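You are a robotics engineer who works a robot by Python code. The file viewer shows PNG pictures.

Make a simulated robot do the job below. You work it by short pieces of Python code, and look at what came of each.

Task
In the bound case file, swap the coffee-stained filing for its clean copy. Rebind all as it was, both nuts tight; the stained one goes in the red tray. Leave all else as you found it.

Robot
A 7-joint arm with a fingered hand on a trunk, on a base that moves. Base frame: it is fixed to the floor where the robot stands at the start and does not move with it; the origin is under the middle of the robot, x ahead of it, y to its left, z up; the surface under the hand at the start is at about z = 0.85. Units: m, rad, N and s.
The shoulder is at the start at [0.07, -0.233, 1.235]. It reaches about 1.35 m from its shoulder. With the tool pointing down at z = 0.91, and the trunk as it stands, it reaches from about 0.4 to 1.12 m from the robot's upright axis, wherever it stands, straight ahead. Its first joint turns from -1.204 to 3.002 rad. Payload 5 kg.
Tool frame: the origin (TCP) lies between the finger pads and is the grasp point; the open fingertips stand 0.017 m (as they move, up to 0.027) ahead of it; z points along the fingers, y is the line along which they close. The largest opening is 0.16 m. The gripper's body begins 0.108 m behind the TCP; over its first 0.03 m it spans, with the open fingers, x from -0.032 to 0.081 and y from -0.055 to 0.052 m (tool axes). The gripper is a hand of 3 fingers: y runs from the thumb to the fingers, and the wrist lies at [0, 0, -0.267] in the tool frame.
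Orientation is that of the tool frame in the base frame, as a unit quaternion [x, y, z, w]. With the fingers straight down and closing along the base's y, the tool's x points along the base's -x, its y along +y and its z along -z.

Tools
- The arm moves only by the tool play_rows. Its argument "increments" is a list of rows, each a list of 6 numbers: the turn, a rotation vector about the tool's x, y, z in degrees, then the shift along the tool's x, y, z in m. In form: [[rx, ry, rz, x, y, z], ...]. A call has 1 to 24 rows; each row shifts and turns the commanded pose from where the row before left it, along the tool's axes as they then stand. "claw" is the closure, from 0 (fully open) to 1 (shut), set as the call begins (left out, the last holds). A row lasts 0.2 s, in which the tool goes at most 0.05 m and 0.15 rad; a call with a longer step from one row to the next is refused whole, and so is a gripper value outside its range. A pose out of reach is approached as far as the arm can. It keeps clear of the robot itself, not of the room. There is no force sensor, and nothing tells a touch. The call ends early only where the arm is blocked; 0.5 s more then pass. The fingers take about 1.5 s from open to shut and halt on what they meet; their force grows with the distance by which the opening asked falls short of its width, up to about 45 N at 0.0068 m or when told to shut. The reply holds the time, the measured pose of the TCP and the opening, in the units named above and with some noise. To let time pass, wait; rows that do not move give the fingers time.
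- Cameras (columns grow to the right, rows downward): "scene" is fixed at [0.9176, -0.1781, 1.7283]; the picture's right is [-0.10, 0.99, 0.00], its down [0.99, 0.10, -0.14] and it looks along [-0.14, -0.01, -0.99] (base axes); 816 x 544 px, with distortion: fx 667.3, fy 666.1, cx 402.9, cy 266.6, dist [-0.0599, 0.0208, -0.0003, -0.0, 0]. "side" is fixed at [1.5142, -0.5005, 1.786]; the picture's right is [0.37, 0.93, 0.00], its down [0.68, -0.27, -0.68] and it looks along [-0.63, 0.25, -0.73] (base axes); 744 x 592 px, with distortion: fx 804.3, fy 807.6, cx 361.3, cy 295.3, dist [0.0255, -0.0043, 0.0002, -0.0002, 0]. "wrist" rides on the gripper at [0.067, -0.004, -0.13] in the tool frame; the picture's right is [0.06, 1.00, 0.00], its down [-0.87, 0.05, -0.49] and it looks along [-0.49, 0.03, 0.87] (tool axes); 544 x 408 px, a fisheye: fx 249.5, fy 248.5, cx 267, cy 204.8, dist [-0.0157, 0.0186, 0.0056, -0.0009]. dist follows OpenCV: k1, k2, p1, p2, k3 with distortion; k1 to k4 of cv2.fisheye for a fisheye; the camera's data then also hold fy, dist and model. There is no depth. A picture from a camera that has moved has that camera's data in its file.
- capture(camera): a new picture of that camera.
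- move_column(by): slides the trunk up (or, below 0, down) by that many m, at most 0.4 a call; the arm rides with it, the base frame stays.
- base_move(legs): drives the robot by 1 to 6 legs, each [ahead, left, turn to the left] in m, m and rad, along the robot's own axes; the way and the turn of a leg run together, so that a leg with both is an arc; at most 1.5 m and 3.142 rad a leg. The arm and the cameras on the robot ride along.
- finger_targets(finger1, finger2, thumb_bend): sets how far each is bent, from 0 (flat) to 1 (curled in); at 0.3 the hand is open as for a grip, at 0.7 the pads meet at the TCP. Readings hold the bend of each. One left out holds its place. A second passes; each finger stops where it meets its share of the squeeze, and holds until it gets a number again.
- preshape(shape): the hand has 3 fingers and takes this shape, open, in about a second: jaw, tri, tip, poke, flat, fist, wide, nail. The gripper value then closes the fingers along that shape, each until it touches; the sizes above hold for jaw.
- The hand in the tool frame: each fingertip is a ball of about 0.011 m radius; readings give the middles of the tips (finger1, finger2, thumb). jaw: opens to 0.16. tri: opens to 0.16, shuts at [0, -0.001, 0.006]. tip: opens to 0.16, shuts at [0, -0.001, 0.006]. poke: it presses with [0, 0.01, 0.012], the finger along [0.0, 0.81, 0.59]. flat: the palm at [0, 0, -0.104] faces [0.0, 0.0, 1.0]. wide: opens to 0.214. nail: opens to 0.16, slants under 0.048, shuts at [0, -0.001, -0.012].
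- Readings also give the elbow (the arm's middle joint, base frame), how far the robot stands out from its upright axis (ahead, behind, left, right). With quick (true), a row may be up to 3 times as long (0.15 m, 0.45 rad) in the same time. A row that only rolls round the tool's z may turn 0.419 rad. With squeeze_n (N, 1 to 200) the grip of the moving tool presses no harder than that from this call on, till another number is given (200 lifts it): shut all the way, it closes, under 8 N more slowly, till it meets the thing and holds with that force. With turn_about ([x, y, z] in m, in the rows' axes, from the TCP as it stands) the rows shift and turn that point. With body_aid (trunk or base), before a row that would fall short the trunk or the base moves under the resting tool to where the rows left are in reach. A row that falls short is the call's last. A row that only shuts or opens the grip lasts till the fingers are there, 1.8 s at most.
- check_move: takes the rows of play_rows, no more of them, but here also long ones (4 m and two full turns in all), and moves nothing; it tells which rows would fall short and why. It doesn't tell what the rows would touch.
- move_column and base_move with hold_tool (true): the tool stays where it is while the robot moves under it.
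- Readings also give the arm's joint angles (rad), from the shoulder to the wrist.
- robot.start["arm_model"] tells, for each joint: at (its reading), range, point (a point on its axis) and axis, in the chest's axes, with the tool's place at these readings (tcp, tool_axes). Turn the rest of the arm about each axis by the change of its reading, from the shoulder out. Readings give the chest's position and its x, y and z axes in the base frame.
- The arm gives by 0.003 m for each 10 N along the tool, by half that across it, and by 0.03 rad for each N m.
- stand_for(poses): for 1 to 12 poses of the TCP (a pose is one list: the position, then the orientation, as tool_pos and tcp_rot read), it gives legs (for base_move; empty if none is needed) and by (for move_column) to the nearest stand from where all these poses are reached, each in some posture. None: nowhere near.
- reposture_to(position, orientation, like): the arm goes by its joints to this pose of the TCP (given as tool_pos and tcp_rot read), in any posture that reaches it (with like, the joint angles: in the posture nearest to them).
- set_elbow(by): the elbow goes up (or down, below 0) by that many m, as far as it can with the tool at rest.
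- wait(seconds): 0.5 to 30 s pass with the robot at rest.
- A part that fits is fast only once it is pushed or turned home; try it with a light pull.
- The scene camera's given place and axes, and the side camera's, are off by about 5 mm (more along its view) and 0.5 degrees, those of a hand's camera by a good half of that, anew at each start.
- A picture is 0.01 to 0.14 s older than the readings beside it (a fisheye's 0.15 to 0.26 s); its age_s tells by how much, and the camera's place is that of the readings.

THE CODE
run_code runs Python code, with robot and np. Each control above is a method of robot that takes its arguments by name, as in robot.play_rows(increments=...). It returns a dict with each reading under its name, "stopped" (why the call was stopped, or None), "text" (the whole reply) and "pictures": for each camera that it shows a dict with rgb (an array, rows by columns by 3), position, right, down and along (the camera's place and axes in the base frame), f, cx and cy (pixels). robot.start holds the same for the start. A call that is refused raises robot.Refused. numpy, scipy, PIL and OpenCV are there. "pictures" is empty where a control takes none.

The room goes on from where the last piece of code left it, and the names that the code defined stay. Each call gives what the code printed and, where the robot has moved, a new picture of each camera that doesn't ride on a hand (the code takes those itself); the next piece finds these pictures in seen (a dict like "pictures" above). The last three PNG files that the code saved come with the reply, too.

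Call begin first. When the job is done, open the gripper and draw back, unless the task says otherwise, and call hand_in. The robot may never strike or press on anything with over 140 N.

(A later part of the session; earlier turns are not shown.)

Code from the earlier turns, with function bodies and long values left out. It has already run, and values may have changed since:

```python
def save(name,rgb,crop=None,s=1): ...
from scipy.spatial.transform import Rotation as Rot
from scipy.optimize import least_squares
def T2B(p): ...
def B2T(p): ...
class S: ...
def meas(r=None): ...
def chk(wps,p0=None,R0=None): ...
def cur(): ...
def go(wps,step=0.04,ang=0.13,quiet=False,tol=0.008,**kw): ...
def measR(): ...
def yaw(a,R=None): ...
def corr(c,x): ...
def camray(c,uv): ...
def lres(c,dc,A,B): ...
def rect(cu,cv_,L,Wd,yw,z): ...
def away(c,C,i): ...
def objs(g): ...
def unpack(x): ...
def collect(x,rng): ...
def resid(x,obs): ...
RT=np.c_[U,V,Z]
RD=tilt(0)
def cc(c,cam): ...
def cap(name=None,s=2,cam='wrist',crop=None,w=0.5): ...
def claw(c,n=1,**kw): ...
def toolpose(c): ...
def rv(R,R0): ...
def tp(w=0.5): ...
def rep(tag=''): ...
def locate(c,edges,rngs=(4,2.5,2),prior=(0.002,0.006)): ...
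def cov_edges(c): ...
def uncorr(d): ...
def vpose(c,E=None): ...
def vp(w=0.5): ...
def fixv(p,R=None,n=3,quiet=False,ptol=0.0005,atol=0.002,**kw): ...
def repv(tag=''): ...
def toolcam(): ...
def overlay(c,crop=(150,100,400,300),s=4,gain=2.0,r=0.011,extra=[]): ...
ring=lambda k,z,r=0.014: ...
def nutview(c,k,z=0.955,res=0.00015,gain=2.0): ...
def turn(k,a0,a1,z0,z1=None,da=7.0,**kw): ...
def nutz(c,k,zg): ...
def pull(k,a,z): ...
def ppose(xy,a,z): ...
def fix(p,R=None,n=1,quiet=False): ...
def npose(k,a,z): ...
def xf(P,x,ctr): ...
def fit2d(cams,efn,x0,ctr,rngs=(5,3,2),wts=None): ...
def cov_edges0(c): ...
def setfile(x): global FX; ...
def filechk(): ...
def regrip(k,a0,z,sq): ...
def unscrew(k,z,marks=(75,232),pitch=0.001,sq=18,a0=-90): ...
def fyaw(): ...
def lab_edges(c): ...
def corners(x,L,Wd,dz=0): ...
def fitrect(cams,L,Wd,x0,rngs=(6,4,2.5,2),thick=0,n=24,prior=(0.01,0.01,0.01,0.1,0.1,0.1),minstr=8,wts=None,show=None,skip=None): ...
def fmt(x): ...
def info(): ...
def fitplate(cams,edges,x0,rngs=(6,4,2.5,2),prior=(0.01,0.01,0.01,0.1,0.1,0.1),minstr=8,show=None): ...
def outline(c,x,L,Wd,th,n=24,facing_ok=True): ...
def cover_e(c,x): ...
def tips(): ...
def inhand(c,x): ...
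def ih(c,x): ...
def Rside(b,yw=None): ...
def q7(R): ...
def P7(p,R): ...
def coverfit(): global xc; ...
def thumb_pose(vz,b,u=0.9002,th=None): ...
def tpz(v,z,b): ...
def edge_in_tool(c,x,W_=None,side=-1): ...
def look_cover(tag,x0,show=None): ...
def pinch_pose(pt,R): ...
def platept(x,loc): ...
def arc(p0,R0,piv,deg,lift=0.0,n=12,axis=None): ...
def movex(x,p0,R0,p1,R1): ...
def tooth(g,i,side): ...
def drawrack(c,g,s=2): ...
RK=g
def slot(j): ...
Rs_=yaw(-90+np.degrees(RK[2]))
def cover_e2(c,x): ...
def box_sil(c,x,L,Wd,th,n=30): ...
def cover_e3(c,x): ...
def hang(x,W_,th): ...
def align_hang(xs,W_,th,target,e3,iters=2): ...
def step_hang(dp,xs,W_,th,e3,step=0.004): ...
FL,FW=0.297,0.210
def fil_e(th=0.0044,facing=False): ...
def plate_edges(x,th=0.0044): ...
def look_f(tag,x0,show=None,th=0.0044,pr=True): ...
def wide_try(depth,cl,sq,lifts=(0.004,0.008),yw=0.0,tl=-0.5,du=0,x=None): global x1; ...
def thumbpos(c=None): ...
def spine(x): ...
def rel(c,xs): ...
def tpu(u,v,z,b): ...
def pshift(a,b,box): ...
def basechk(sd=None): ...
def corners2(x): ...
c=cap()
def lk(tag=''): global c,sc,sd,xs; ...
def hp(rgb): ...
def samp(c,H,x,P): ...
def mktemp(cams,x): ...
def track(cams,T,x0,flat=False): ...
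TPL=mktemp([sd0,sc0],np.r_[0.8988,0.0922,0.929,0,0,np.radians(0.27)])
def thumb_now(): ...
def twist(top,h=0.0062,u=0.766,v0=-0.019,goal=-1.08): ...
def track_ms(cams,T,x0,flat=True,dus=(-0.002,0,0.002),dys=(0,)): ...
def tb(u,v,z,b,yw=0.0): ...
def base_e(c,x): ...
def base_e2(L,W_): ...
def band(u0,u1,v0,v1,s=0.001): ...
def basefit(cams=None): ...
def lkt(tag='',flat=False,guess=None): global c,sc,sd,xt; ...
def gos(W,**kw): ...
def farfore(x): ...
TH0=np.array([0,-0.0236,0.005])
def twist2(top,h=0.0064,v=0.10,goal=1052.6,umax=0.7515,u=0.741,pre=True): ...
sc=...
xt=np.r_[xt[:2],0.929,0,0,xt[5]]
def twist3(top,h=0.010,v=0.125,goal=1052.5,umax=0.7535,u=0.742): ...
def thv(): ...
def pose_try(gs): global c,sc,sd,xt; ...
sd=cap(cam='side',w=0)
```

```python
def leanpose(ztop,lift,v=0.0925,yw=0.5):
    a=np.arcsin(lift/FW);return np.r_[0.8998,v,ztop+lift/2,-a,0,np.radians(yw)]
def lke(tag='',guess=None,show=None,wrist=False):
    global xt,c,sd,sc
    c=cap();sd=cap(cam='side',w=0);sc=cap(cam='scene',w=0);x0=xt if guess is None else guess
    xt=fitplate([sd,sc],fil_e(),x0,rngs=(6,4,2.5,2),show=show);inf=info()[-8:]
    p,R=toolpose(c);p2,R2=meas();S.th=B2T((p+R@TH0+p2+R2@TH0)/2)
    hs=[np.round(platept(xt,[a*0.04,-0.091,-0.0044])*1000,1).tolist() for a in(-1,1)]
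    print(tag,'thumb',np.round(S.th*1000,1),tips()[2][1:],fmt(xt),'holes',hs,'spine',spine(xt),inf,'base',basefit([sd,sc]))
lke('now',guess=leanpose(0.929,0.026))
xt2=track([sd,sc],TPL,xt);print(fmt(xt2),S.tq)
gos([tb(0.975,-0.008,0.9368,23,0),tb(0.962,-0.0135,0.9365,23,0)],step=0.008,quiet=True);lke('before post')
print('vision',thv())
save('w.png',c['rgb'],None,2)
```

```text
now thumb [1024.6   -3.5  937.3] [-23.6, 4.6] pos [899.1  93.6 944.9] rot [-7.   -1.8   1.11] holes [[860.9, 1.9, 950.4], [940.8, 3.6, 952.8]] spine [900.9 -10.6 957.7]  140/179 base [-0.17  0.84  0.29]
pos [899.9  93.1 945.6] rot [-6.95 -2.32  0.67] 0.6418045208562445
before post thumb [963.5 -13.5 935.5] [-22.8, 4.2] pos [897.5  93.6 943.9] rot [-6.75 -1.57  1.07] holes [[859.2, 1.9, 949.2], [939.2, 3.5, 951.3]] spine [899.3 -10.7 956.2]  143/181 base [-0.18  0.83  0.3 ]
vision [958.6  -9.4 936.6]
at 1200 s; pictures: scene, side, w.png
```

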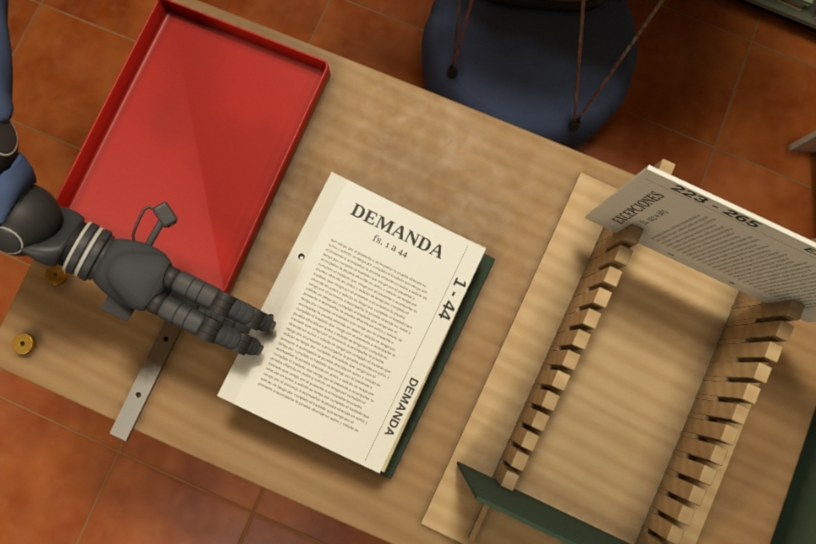

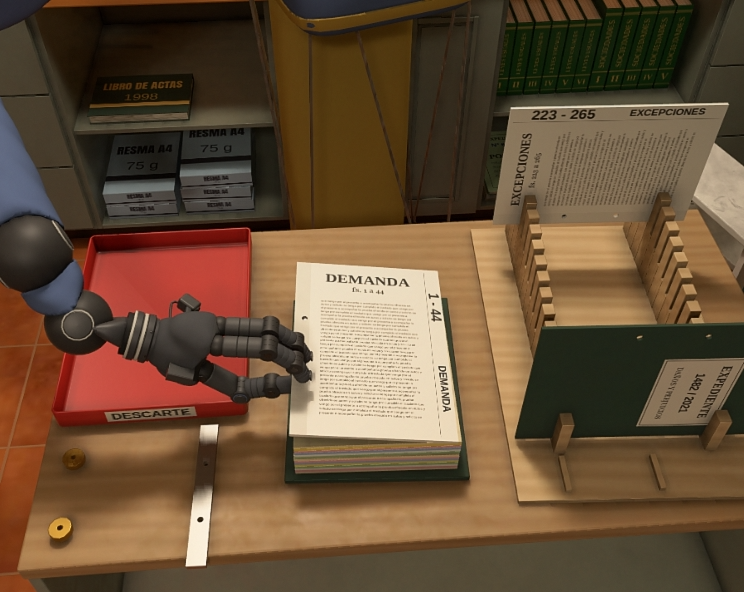

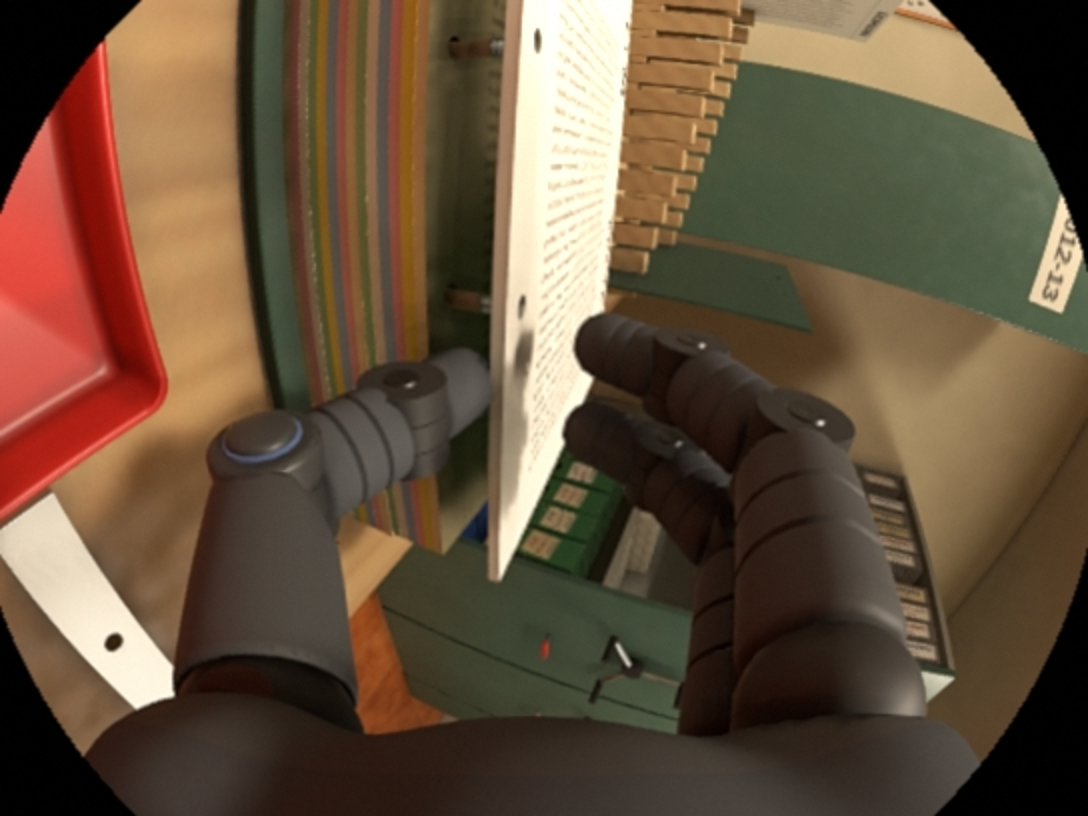

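```python
THK=0.0044
def lean2x(y,zb,W_=FW,th=THK):
    "y=(u,v of hole midpoint, yaw, tilt); fore-edge's lower corner rests at height zb"
    R=Rot.from_rotvec([0,0,y[2]])*Rot.from_rotvec([-y[3],0,0]);h=R.apply([0,-0.091,-th/2]);f=R.apply([0,W_/2,-th])
    return np.r_[y[0]-h[0],y[1]-h[1],zb-f[2],R.as_rotvec()]
def track_lean(cams,T,y0,zb):
    Hs=[hp(c['rgb']) for c in cams]
    f=lambda y:np.concatenate([samp(c,H,lean2x(y,zb),P)-t for c,H,(P,t) in zip(cams,Hs,T)])
    sc_=np.array([1e-3,1e-3,1e-2,1e-2]);E=np.eye(4)
    jac=lambda y:np.stack([(f(y+E[i]*sc_*0.2)-f(y-E[i]*sc_*0.2))/(0.4*sc_[i]) for i in range(4)],1)
    s=least_squares(f,y0,jac=jac,loss='cauchy',f_scale=0.02,x_scale=sc_,max_nfev=25)
    t=np.concatenate([t for P,t in T]);return s.x,np.median(np.abs(s.fun))/np.median(np.abs(t))
def fit_lean(cams,y0,zb):
    best=None
    for du,dv,dt in ((0,0,0),(0.002,0,0),(-0.002,0,0),(0,0,0.015),(0,0,-0.015),(0,0.003,0),(-0.004,0,0),(0.004,0,0),(-0.002,0.003,0.015),(0.002,0.003,-0.015)):
        y,q=track_lean(cams,TPL,y0+np.r_[du,dv,0,dt],zb)
        if best is None or q<best[1]: best=(y,q)
        if q<0.55: break
    return best
def lkl(tag='',y0=None):
    global xt,c,sd,sc,YL
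    c=cap();sd=cap(cam='side',w=0);sc=cap(cam='scene',w=0)
    YL,q=fit_lean([sd,sc],YL if y0 is None else y0,ZB);xt=lean2x(YL,ZB)
    p,R=toolpose(c);p2,R2=meas();S.th=B2T((p+R@TH0+p2+R2@TH0)/2)
    hs=[np.round(platept(xt,[a*0.04,-0.091,-THK])*1000,1).tolist() for a in(-1,1)]
    print(tag,'thumb',np.round(S.th*1000,1),tips()[2][1:],'yaw,tilt',np.round(np.degrees(YL[2:]),2),'holes',hs,'spine',spine(xt),'q',round(q,2),'base',basefit([sd,sc]))
ZB=0.9246
lkl('now',np.r_[0.8995,0.003,0.01,np.radians(6.8)])
x6=track([sd,sc],TPL,xt);print(fmt(x6),S.tq)
```

```text
now thumb [963.5 -13.4 935.5] [-22.8, 4.2] yaw,tilt [0.7  6.39] holes [[859.3, 1.4, 946.4], [939.3, 2.4, 946.4]] spine [899.5 -11.5 952.4] q 0.34 base [-0.17  0.84  0.29]
pos [898.2  92.8 940.7] rot [-6.43 -0.04  0.7 ] 0.33411277253121585
at 1200 s; pictures: scene, side
```

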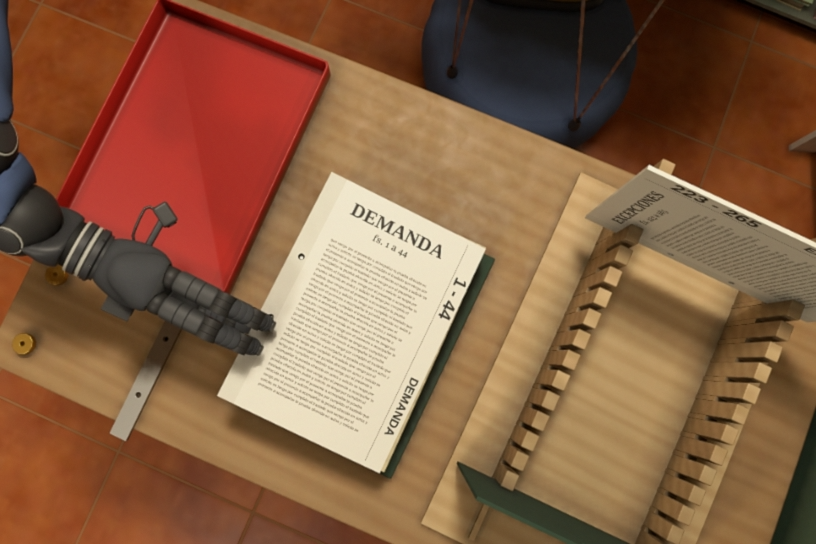

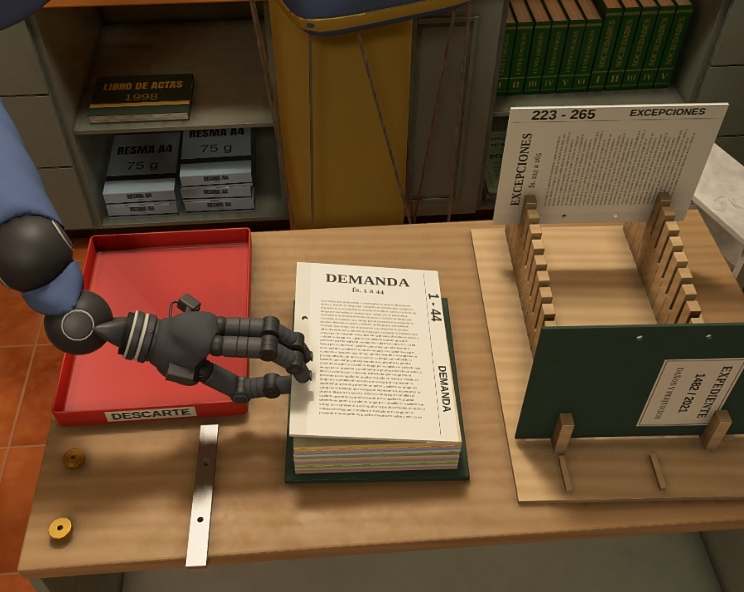

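```python
gos([tb(0.94,-0.014,0.9365,24,0),tb(0.918,-0.0135,0.9365,26,0),tb(0.9005,-0.011,0.9365,29,0.6)],step=0.008,ang=0.04,quiet=True);lkl('middle')
gos([tb(0.9005,0.0015,0.9365,29,0.6)],step=0.003,quiet=True);lkl('in')
save('w.png',c['rgb'],(120,80,400,290),4)
```

```text
middle thumb [901.2  -9.9 937.4] [-22.8, 4.2] yaw,tilt [0.88 6.68] holes [[859.3, 2.0, 947.4], [939.3, 3.2, 947.4]] spine [899.5 -10.8 953.4] q 0.33 base [-0.14  0.85  0.29]
in thumb [900.6   2.5 937.1] [-22.8, 4.2] yaw,tilt [1.35 7.04] holes [[859.9, 3.2, 948.6], [939.8, 5.1, 948.6]] spine [900.2  -9.2 954.7] q 0.37 base [-0.15  0.91  0.27]
at 1205 s; pictures: scene, side, w.png
```

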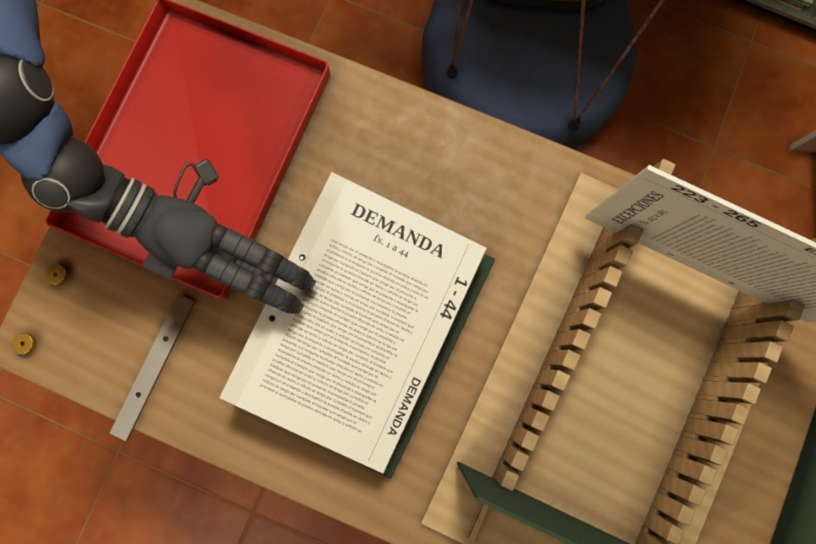

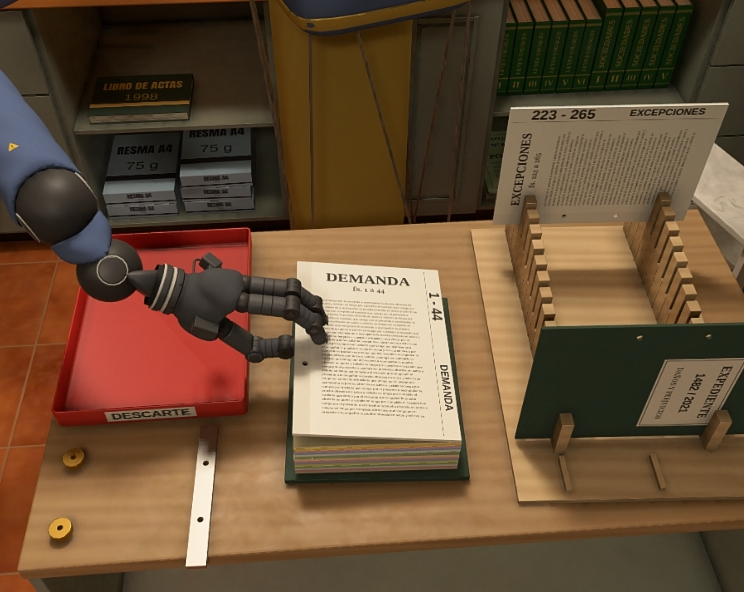

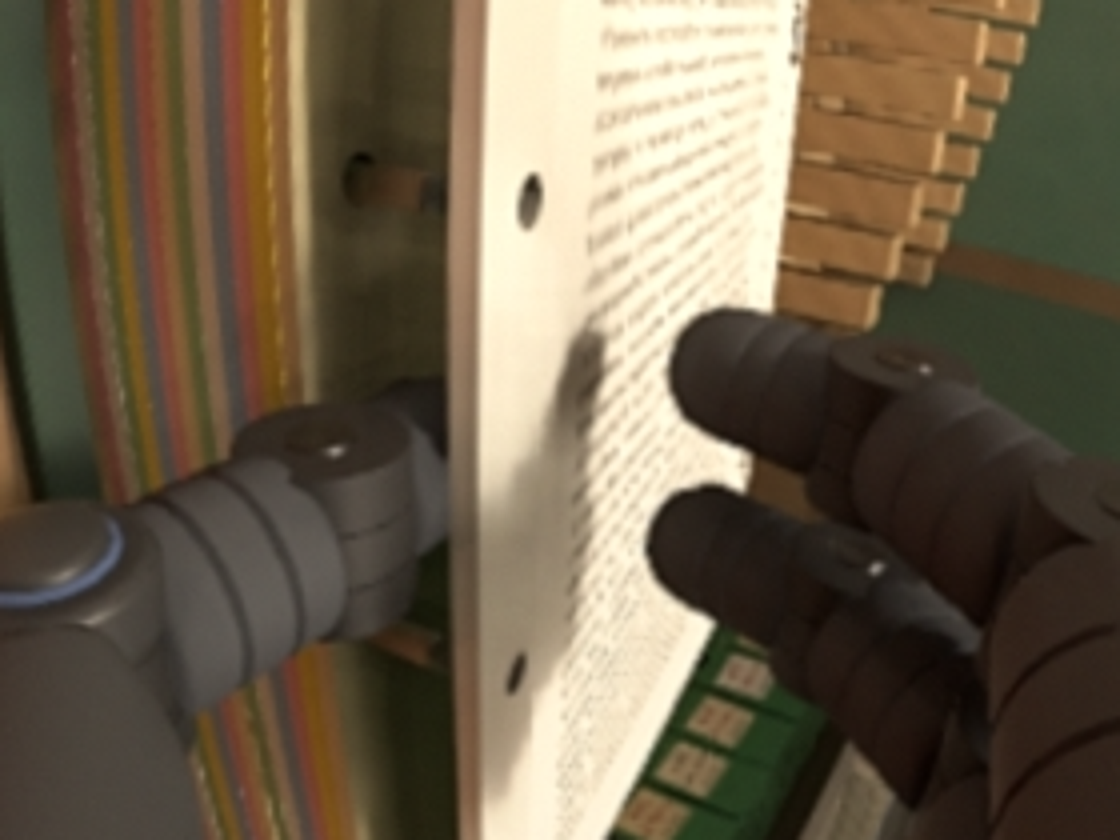

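```python
claw(1,4,squeeze_n=35);print(tips(),S.last['finger_gap'])
lkl('closed',YL+np.r_[0,0.002,0,0.02]);print(tips(),S.last['finger_gap'])
go([(cur()+[0,0,0.008],None)],step=0.003,quiet=True);lkl('lifted',YL+np.r_[0,0,0,0.04]);print(tips(),S.last['finger_gap'])
print(ih(c,xt),edge_in_tool(c,xt,FW))
save('w.png',c['rgb'],(120,80,400,290),4)
for j in (2,4,6,8,10,13):
    for yw in (-89.1,90.9):
        r=robot.stand_for(poses=[list(T2B(slot(j)*[1,1,0]+[0,0,1.25]))+list(Rot.from_matrix(yaw(yw)).as_quat())]) if False else None
Rs2=yaw(90.9)
for Rr in (Rs_,Rs2):
    chk([(np.array([0.9,0.15,1.2]),RD)]+[(slot(j)*[1,1,0]+[0,0,z],Rr) for j in (2,6,10,13) for z in (1.26,1.08+0.006*j)])
```

```text
[[14.6, 3.5, 3.5], [-15.3, 3.8, 4.1], [0.4, -18.8, 2.3]] 0.0107
closed thumb [901.3   2.5 937.1] [-18.8, 2.3] yaw,tilt [1.44 8.27] holes [[860.0, 1.6, 952.8], [940.0, 3.7, 952.8]] spine [900.3 -10.6 959.2] q 0.36 base [-0.16  0.84  0.3 ]
[[14.6, 3.5, 3.5], [-15.3, 3.8, 4.1], [0.4, -18.8, 2.3]] 0.0107
lifted thumb [900.5   2.  945.8] [-18.8, 2.3] yaw,tilt [ 1.51 10.8 ] holes [[859.9, 1.3, 961.3], [939.9, 3.5, 961.3]] spine [900.2 -10.5 968.3] q 0.39 base [-0.17  0.83  0.3 ]
[[14.6, 3.5, 3.5], [-15.3, 3.8, 4.1], [0.4, -18.8, 2.3]] 0.0106
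inhand [ 2.5 22.  82.4] [72.03  0.31 -1.16] [  0.6 -10.3 -17.4]
would fall short: row 7, 8, 9, 10, 11 (row 7: joint 5, 7 at its end (1 is at the shoulder); short by 0.06 m and 0.0 rad; another posture of the arm reaches the last pose; with body_aid the robot looks for a place from which the rows are in reach)
fingertips at the last pose, as now bent (base frame): [[0.782, 0.182, 1.156], [0.771, 0.154, 1.156], [0.756, 0.176, 1.158]]
every row is in reach
fingertips at the last pose, as now bent (base frame): [[0.764, 0.157, 1.156], [0.774, 0.185, 1.156], [0.79, 0.163, 1.157]]
at 1209 s; pictures: scene, side, w.png
```

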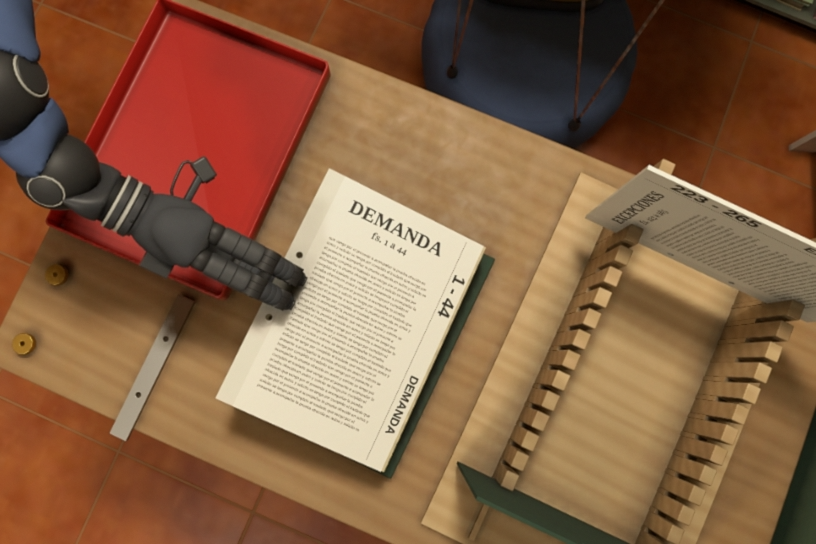

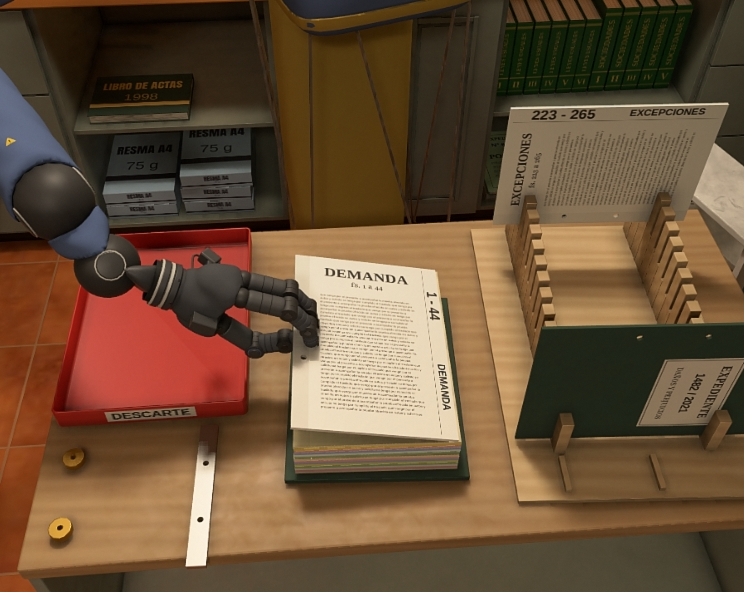

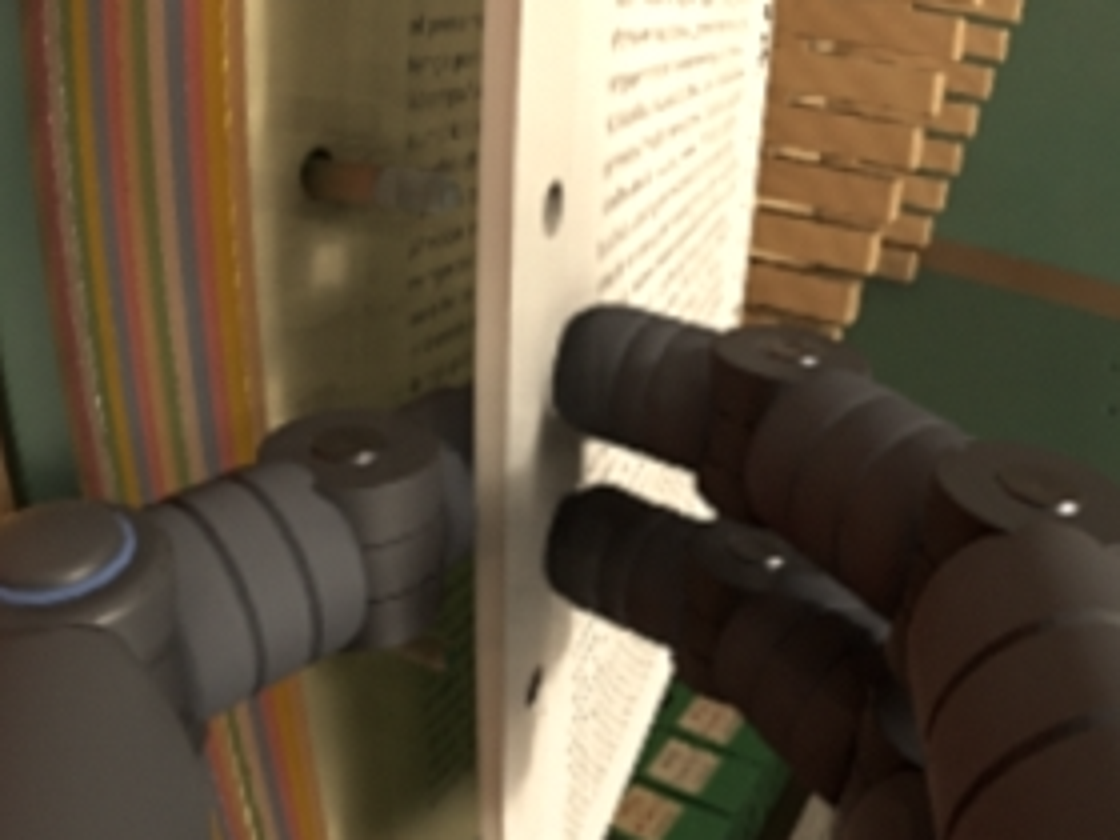

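```python
def pinpt():
    t=np.array(S.last['fingertips']);return np.array([0,((t[0,1]+t[1,1])/2+t[2,1])/2,((t[0,2]+t[1,2])/2+t[2,2])/2])
def lean_wp(piv,L,a,b,pp,yw):
    "piv: middle of the fore-edge's lower corner; a plate tilt, b hand pitch"
    a=np.radians(a);Y=Rot.from_rotvec([0,0,np.radians(yw)])
    pt=piv+Y.apply([0,-L*np.cos(a)+THK/2*np.sin(a),L*np.sin(a)+THK/2*np.cos(a)]);R=Rside(b,yw)
    return pt-B2T(R@pp),R
def raise_up(yw=0.6,drag=0.015):
    pp=pinpt();pt=cur()+B2T(S.R@pp);piv=platept(xt,[0,FW/2,-THK]);a0=np.degrees(YL[3])
    d=pt-piv;L=np.sqrt(d[1]**2+d[2]**2-(THK/2)**2);a1=np.degrees(np.arctan2(d[2],-d[1])-np.arctan2(THK/2,L));print('L',L,'a',a0,a1)
    piv=np.r_[pt[0]+L*np.cos(np.radians(a1))*np.sin(np.radians(yw))*-1,piv[1]-drag,piv[2]]
    W=[lean_wp(piv,L,a1,29,pp,yw)]+[lean_wp(piv,L,a,29,pp,yw) for a in np.linspace(a1,30,5)[1:]]
    gos(W,step=0.008,quiet=True);lkl('square',YL*[1,1,1,0]+np.r_[0,0.012,0,np.radians(30)]);print(tips(),edge_in_tool(c,xt,FW))
    return pp,piv,L
PP,PIV,LL=raise_up()
save('w.png',c['rgb'],(120,80,400,290),4)
```

```text
L 0.19050487257871773 a 10.79751083097593 9.881825110067712
square thumb [ 900.7    9.7 1007.9] [-15.5, 2.7] yaw,tilt [ 1.75 31.17] holes [[859.3, 10.2, 1026.0], [939.3, 12.7, 1026.0]] spine [ 899.6    1.8 1037.1] q 0.5 base [-0.16  0.84  0.31]
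[[14.6, 3.5, 3.5], [-14.0, 5.2, 4.5], [-0.3, -15.5, 2.7]] [  1.5  -2.4 -16.3]
at 1213 s; pictures: scene, side, w.png
```

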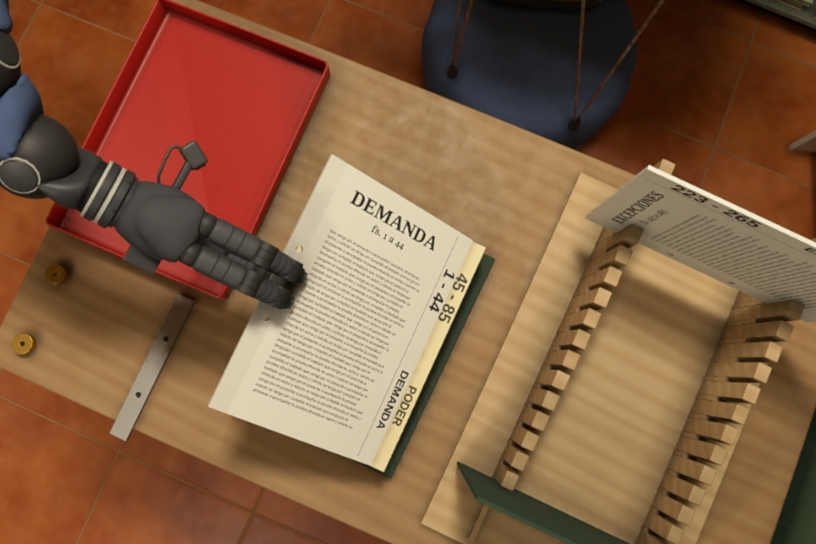

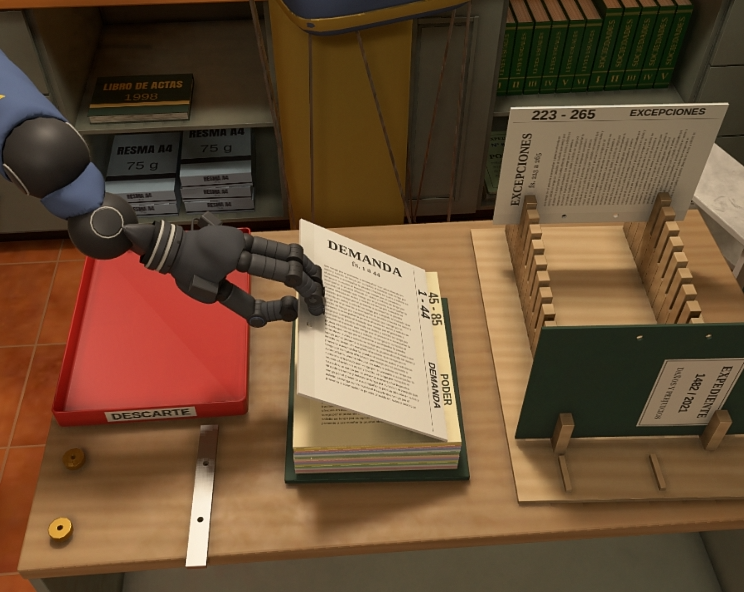

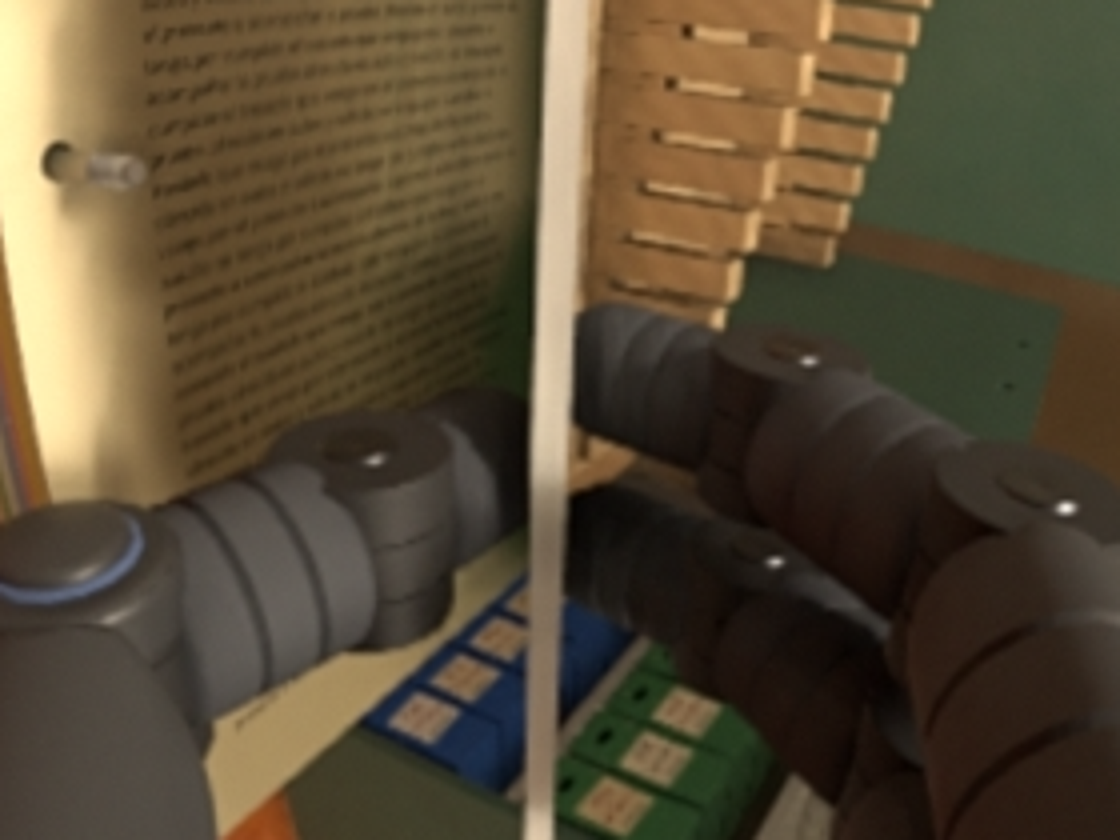

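```python
def swing_up(pp,piv,L,yw=0.6):
    W=[lean_wp(piv+[0,0,0.014*np.clip((a-50)/38,0,1)],L,a,a,pp,yw) for a in np.linspace(30,89,13)[1:]]
    W+=[(np.array([0.90,0.13,1.19]),yaw(0.6))]
    gos(W,step=0.02,ang=0.09,quiet=True)
    gos([(np.array([0.90,0.11,1.19]),yaw(45)),(np.array([0.90,0.11,1.19]),Rs2)],step=0.02,ang=0.12,quiet=True);print(tips(),S.last['finger_gap'])
def fil3(c,x): return box_sil(c,x,FL,FW,THK,n=30)
def hang_guess(depth=0.0165,y=None):
    "plate hanging square in the pinch"
    y=pinpt()[1] if y is None else y
    Rp=RT.T@S.R@np.array([[-1,0,0],[0,0,1],[0,1,0]],float)
    return np.r_[cur()+B2T(S.R@np.array([0,y+THK/2,FW/2-depth])),Rot.from_matrix(Rp).as_rotvec()]
swing_up(PP,PIV,LL)
cs=[cap(),cap(cam='side',w=0),cap(cam='scene',w=0)]
xh=fitplate(cs[1:],fil3,hang_guess(),rngs=(10,6,4,2.5,2),prior=(0.01,0.01,0.01,0.2,0.2,0.2),show='h.png');print(info());hang(xh,FW,THK);print(cur(),edge_in_tool(cs[0],xh,FW))
```

```text
[[14.9, 4.2, 4.9], [-15.3, 3.3, 4.0], [-0.3, -15.5, 2.7]] 0.0081
sd [0.06 0.08 0.11] [0.05 0.04 0.04] inl 105/133
bottom [899.5 113.5 995.8] yaw -1.14 roll 1.39 lean 1.12
[0.9  0.11 1.19] [  2.3  -0.4 -15.1]
at 1220 s; pictures: scene, side, h.png
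```

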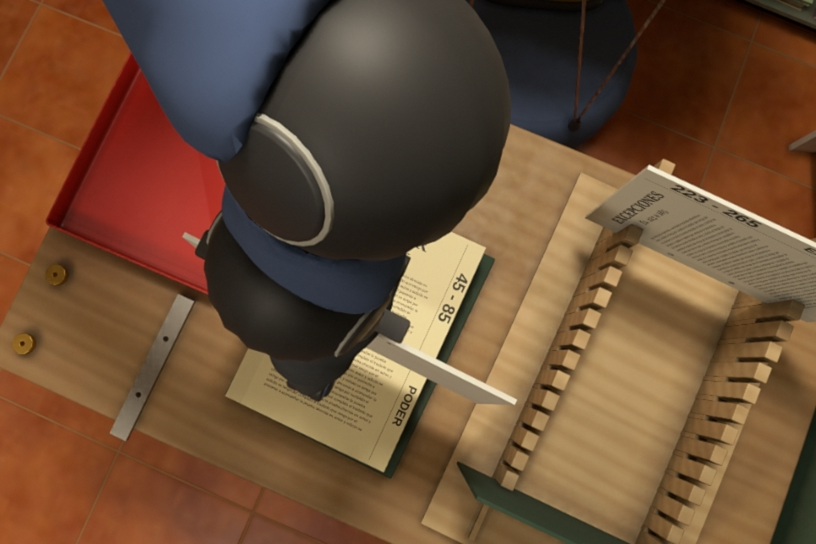

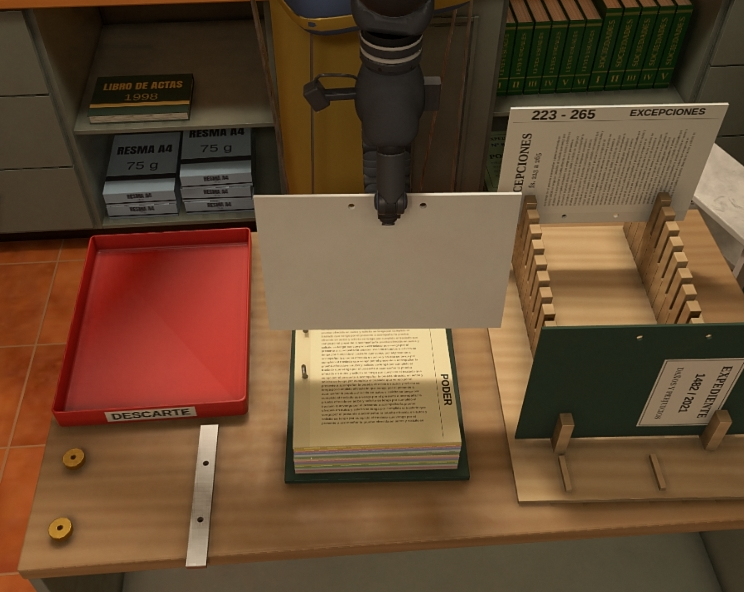

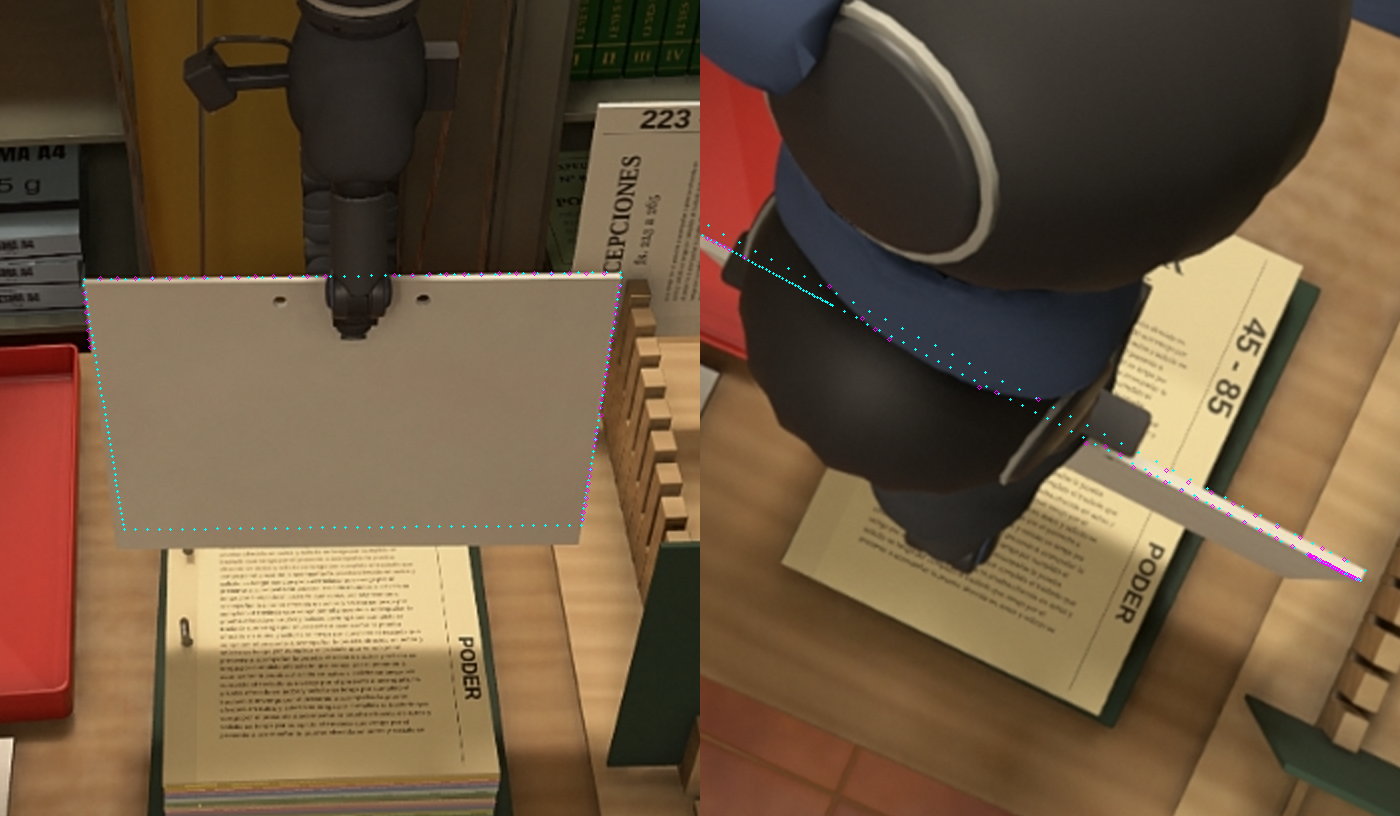

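```python
def hang_guess(depth=0.0165,lean=5.0):
    pp=pinpt();Q=Rot.from_rotvec([np.radians(lean),0,0]).as_matrix()
    Rp=RT.T@S.R@Q@np.array([[-1,0,0],[0,0,1],[0,1,0]],float)
    return np.r_[cur()+B2T(S.R@(pp+Q@np.array([0,THK/2,FW/2-depth-pp[2]]))),Rot.from_matrix(Rp).as_rotvec()]
def fit_hang(cams,leans=(5,3,7,1,-2,-5),show=None,depth=0.0165):
    best=None
    for l in leans:
        x=fitplate(cams,fil3,hang_guess(depth,l),rngs=(7,4,2.5,2),prior=(0.01,0.01,0.01,0.2,0.2,0.2),minstr=6)
        if best is None or S.fitinfo['inl']>best[0]: best=(S.fitinfo['inl'],x,l)
    x=fitplate(cams,fil3,best[1],rngs=(2,),prior=(0.01,0.01,0.01,0.2,0.2,0.2),minstr=6,show=show);print('lean start',best[2],info());hang(x,FW,THK);return x
xh=fit_hang(cs[1:],show='h.png');print(edge_in_tool(cs[0],xh,FW))
print(slot(2),RK)
```

```text
lean start 5 sd [0.06 0.07 0.09] [0.04 0.03 0.04] inl 141/148
bottom [918.5 109.6 998.1] yaw -0.19 roll 0.37 lean -3.46
[  2.4  -2.6 -17. ]
[0.945  0.4382 0.9372] [1.0099 0.4392 0.0156 0.026  0.0193 0.0154 0.1997 0.9254 0.0059]
at 1220 s; pictures: h.png
```

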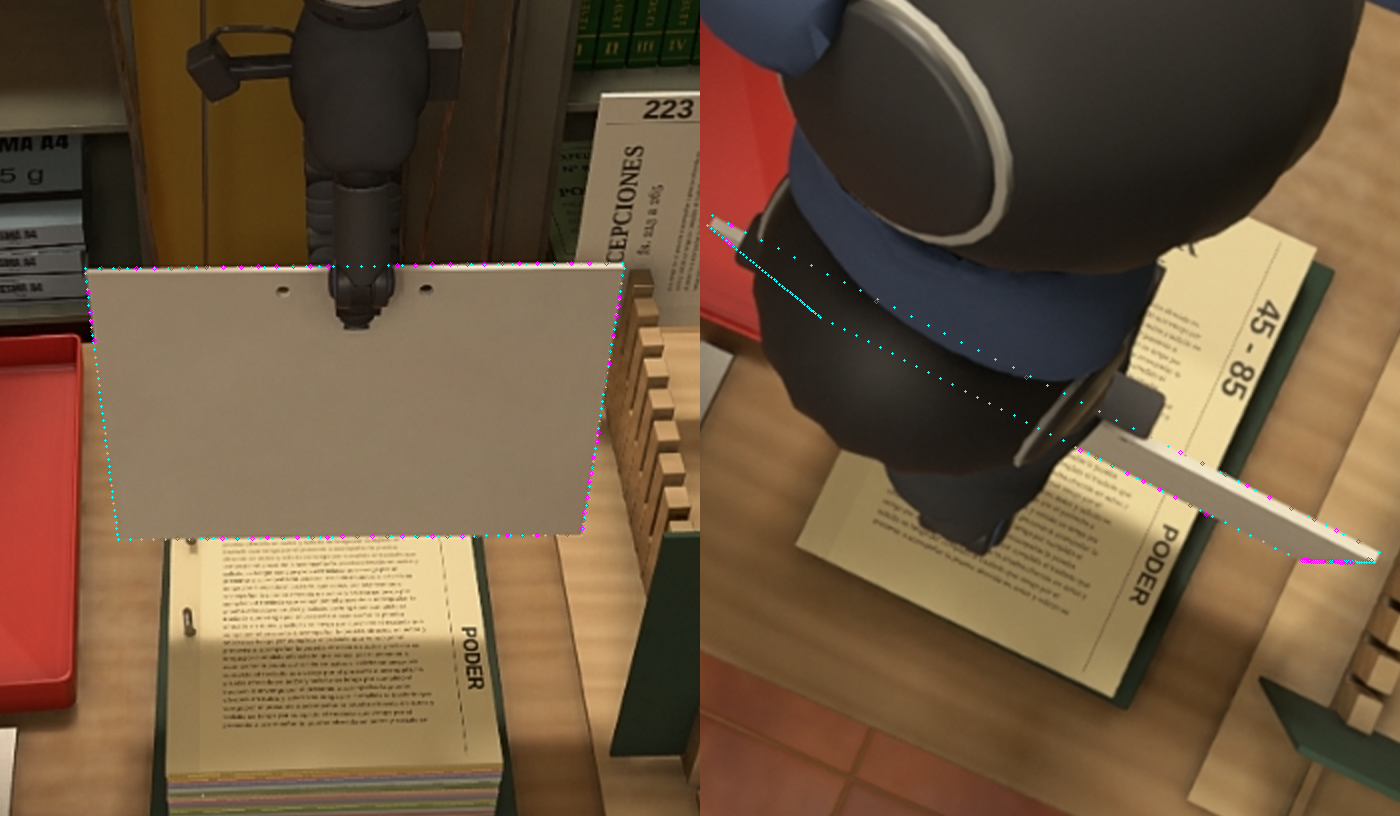

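```python
import io,contextlib
def hangq(x,W_=FW,th=THK):
    with contextlib.redirect_stdout(io.StringIO()): return hang(x,W_,th)
def aligned_pose(x,target,W_=FW,th=THK,yw=None):
    m,d,t=hangq(x,W_,th);yv=d/np.linalg.norm(d);zv=(t-m)-yv*((t-m)@yv);zv/=np.linalg.norm(zv);A=np.c_[np.cross(yv,zv),yv,zv]
    Q=Rot.from_rotvec([0,0,RK[2] if yw is None else yw]).as_matrix()@A.T
    return np.array(target)+Q@(cur()-m),RT@Q@RT.T@S.R
def cams3(): return [cap(),cap(cam='side',w=0),cap(cam='scene',w=0)]
def move_hang(W,x,e3=fil3,W_=FW,th=THK,show=None,tgt=None,**kw):
    pa,Ra=cur(),S.R.copy();gos(W,quiet=True,**kw);cs=cams3();xg=movex(x,pa,Ra,cur(),S.R)
    x2=fitplate(cs,e3,xg,rngs=(4,3,2),prior=(0.003,0.003,0.003,0.02,0.02,0.02),minstr=6,show=show);m,d,t=hang(x2,W_,th)
    print('    ',info(),'vs carried',np.round((m-hangq(xg,W_,th)[0])*1000,1),'' if tgt is None else 'vs slot %s'%np.round((m-tgt)*1000,1),'gap',S.last['finger_gap']);return x2
def to_slot(x,j,show=None):
    tg=slot(j);p,R=aligned_pose(x,tg+[0.003,0,0.075]);p[2]=max(p[2],1.19)
    x=move_hang([(np.r_[p[0],0.11,p[2]],R),(p,R)],x,tgt=tg,step=0.025)
    x=move_hang([aligned_pose(x,tg+[0.003,0,0.016])],x,tgt=tg,step=0.012,show=show)
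    return x
xh=to_slot(xh,2,'h.png')
```

```text
bottom [ 945.4  437.1 1011.2] yaw 1.17 roll -0.34 lean 0.81
     sd [0.03 0.08 0.14] [0.05 0.03 0.05] inl 163/184 vs carried [-2.6 -1.1 -1. ] vs slot [ 0.4 -1.1 74. ] gap 0.0081
bottom [946.  437.8 955.2] yaw 1.27 roll 0.14 lean 0.47
     sd [0.04 0.09 0.15] [0.05 0.04 0.05] inl 156/186 vs carried [-2.  -0.4  2. ] vs slot [ 1.  -0.4 18. ] gap 0.0082
at 1228 s; pictures: scene, side
```

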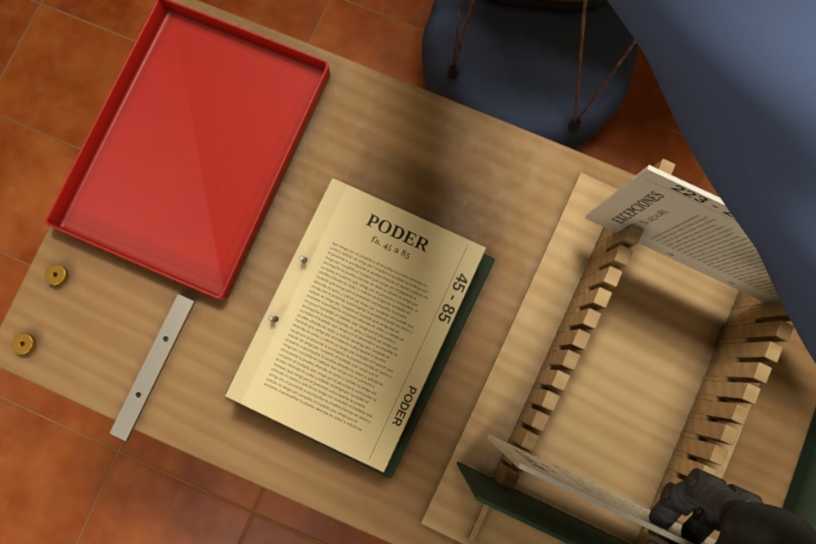

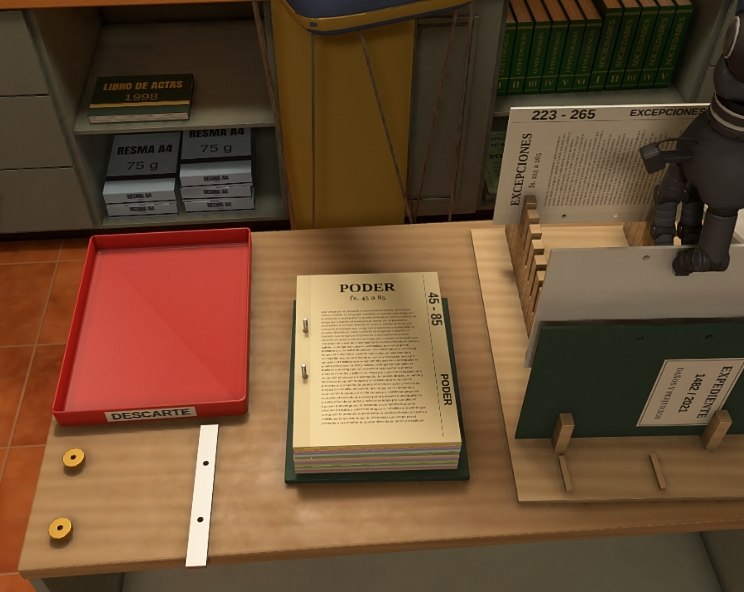

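```python
def hstep(x,j,du,dz,step=0.004,**kw):
    tg=slot(j);m,_,_=hangq(x,kw.get('W_',FW),kw.get('th',THK));dp=tg+[du,0,dz]-m;dp[1]=0
    return move_hang([(cur()+dp,None)],x,tgt=tg,step=step,**kw)
xh=hstep(xh,2,0.003,0.003)
xh=hstep(xh,2,-0.0015,0.003,step=0.002)
xh=move_hang([(cur()+[0,0,-0.008],None)],xh,tgt=slot(2),step=0.002)
c=cap();save('w3.png',c['rgb'],(170,0,370,230),4);sc=cap(cam='scene',w=0);save('sc3.png',sc['rgb'],(450,400,700,544),5)
```

```text
bottom [948.  436.9 940.3] yaw 1.3 roll 0.16 lean 0.51
     sd [0.04 0.1  0.15] [0.06 0.04 0.06] inl 139/182 vs carried [-0.  -0.9  0.1] vs slot [ 3.  -1.3  3.1] gap 0.0082
bottom [945.6 437.1 939.8] yaw 0.91 roll 0.22 lean 0.26
     sd [0.05 0.08 0.15] [0.06 0.04 0.06] inl 112/169 vs carried [ 2.1  0.2 -0.4] vs slot [ 0.6 -1.1  2.6] gap 0.0082
bottom [945.6 437.1 931. ] yaw 0.95 roll 0.04 lean -0.06
     sd [0.04 0.08 0.15] [0.05 0.04 0.06] inl 128/187 vs carried [ 0.1 -0.1 -0.8] vs slot [ 0.6 -1.1 -6.2] gap 0.0082
at 1233 s; pictures: scene, side, w3.png, sc3.png
```

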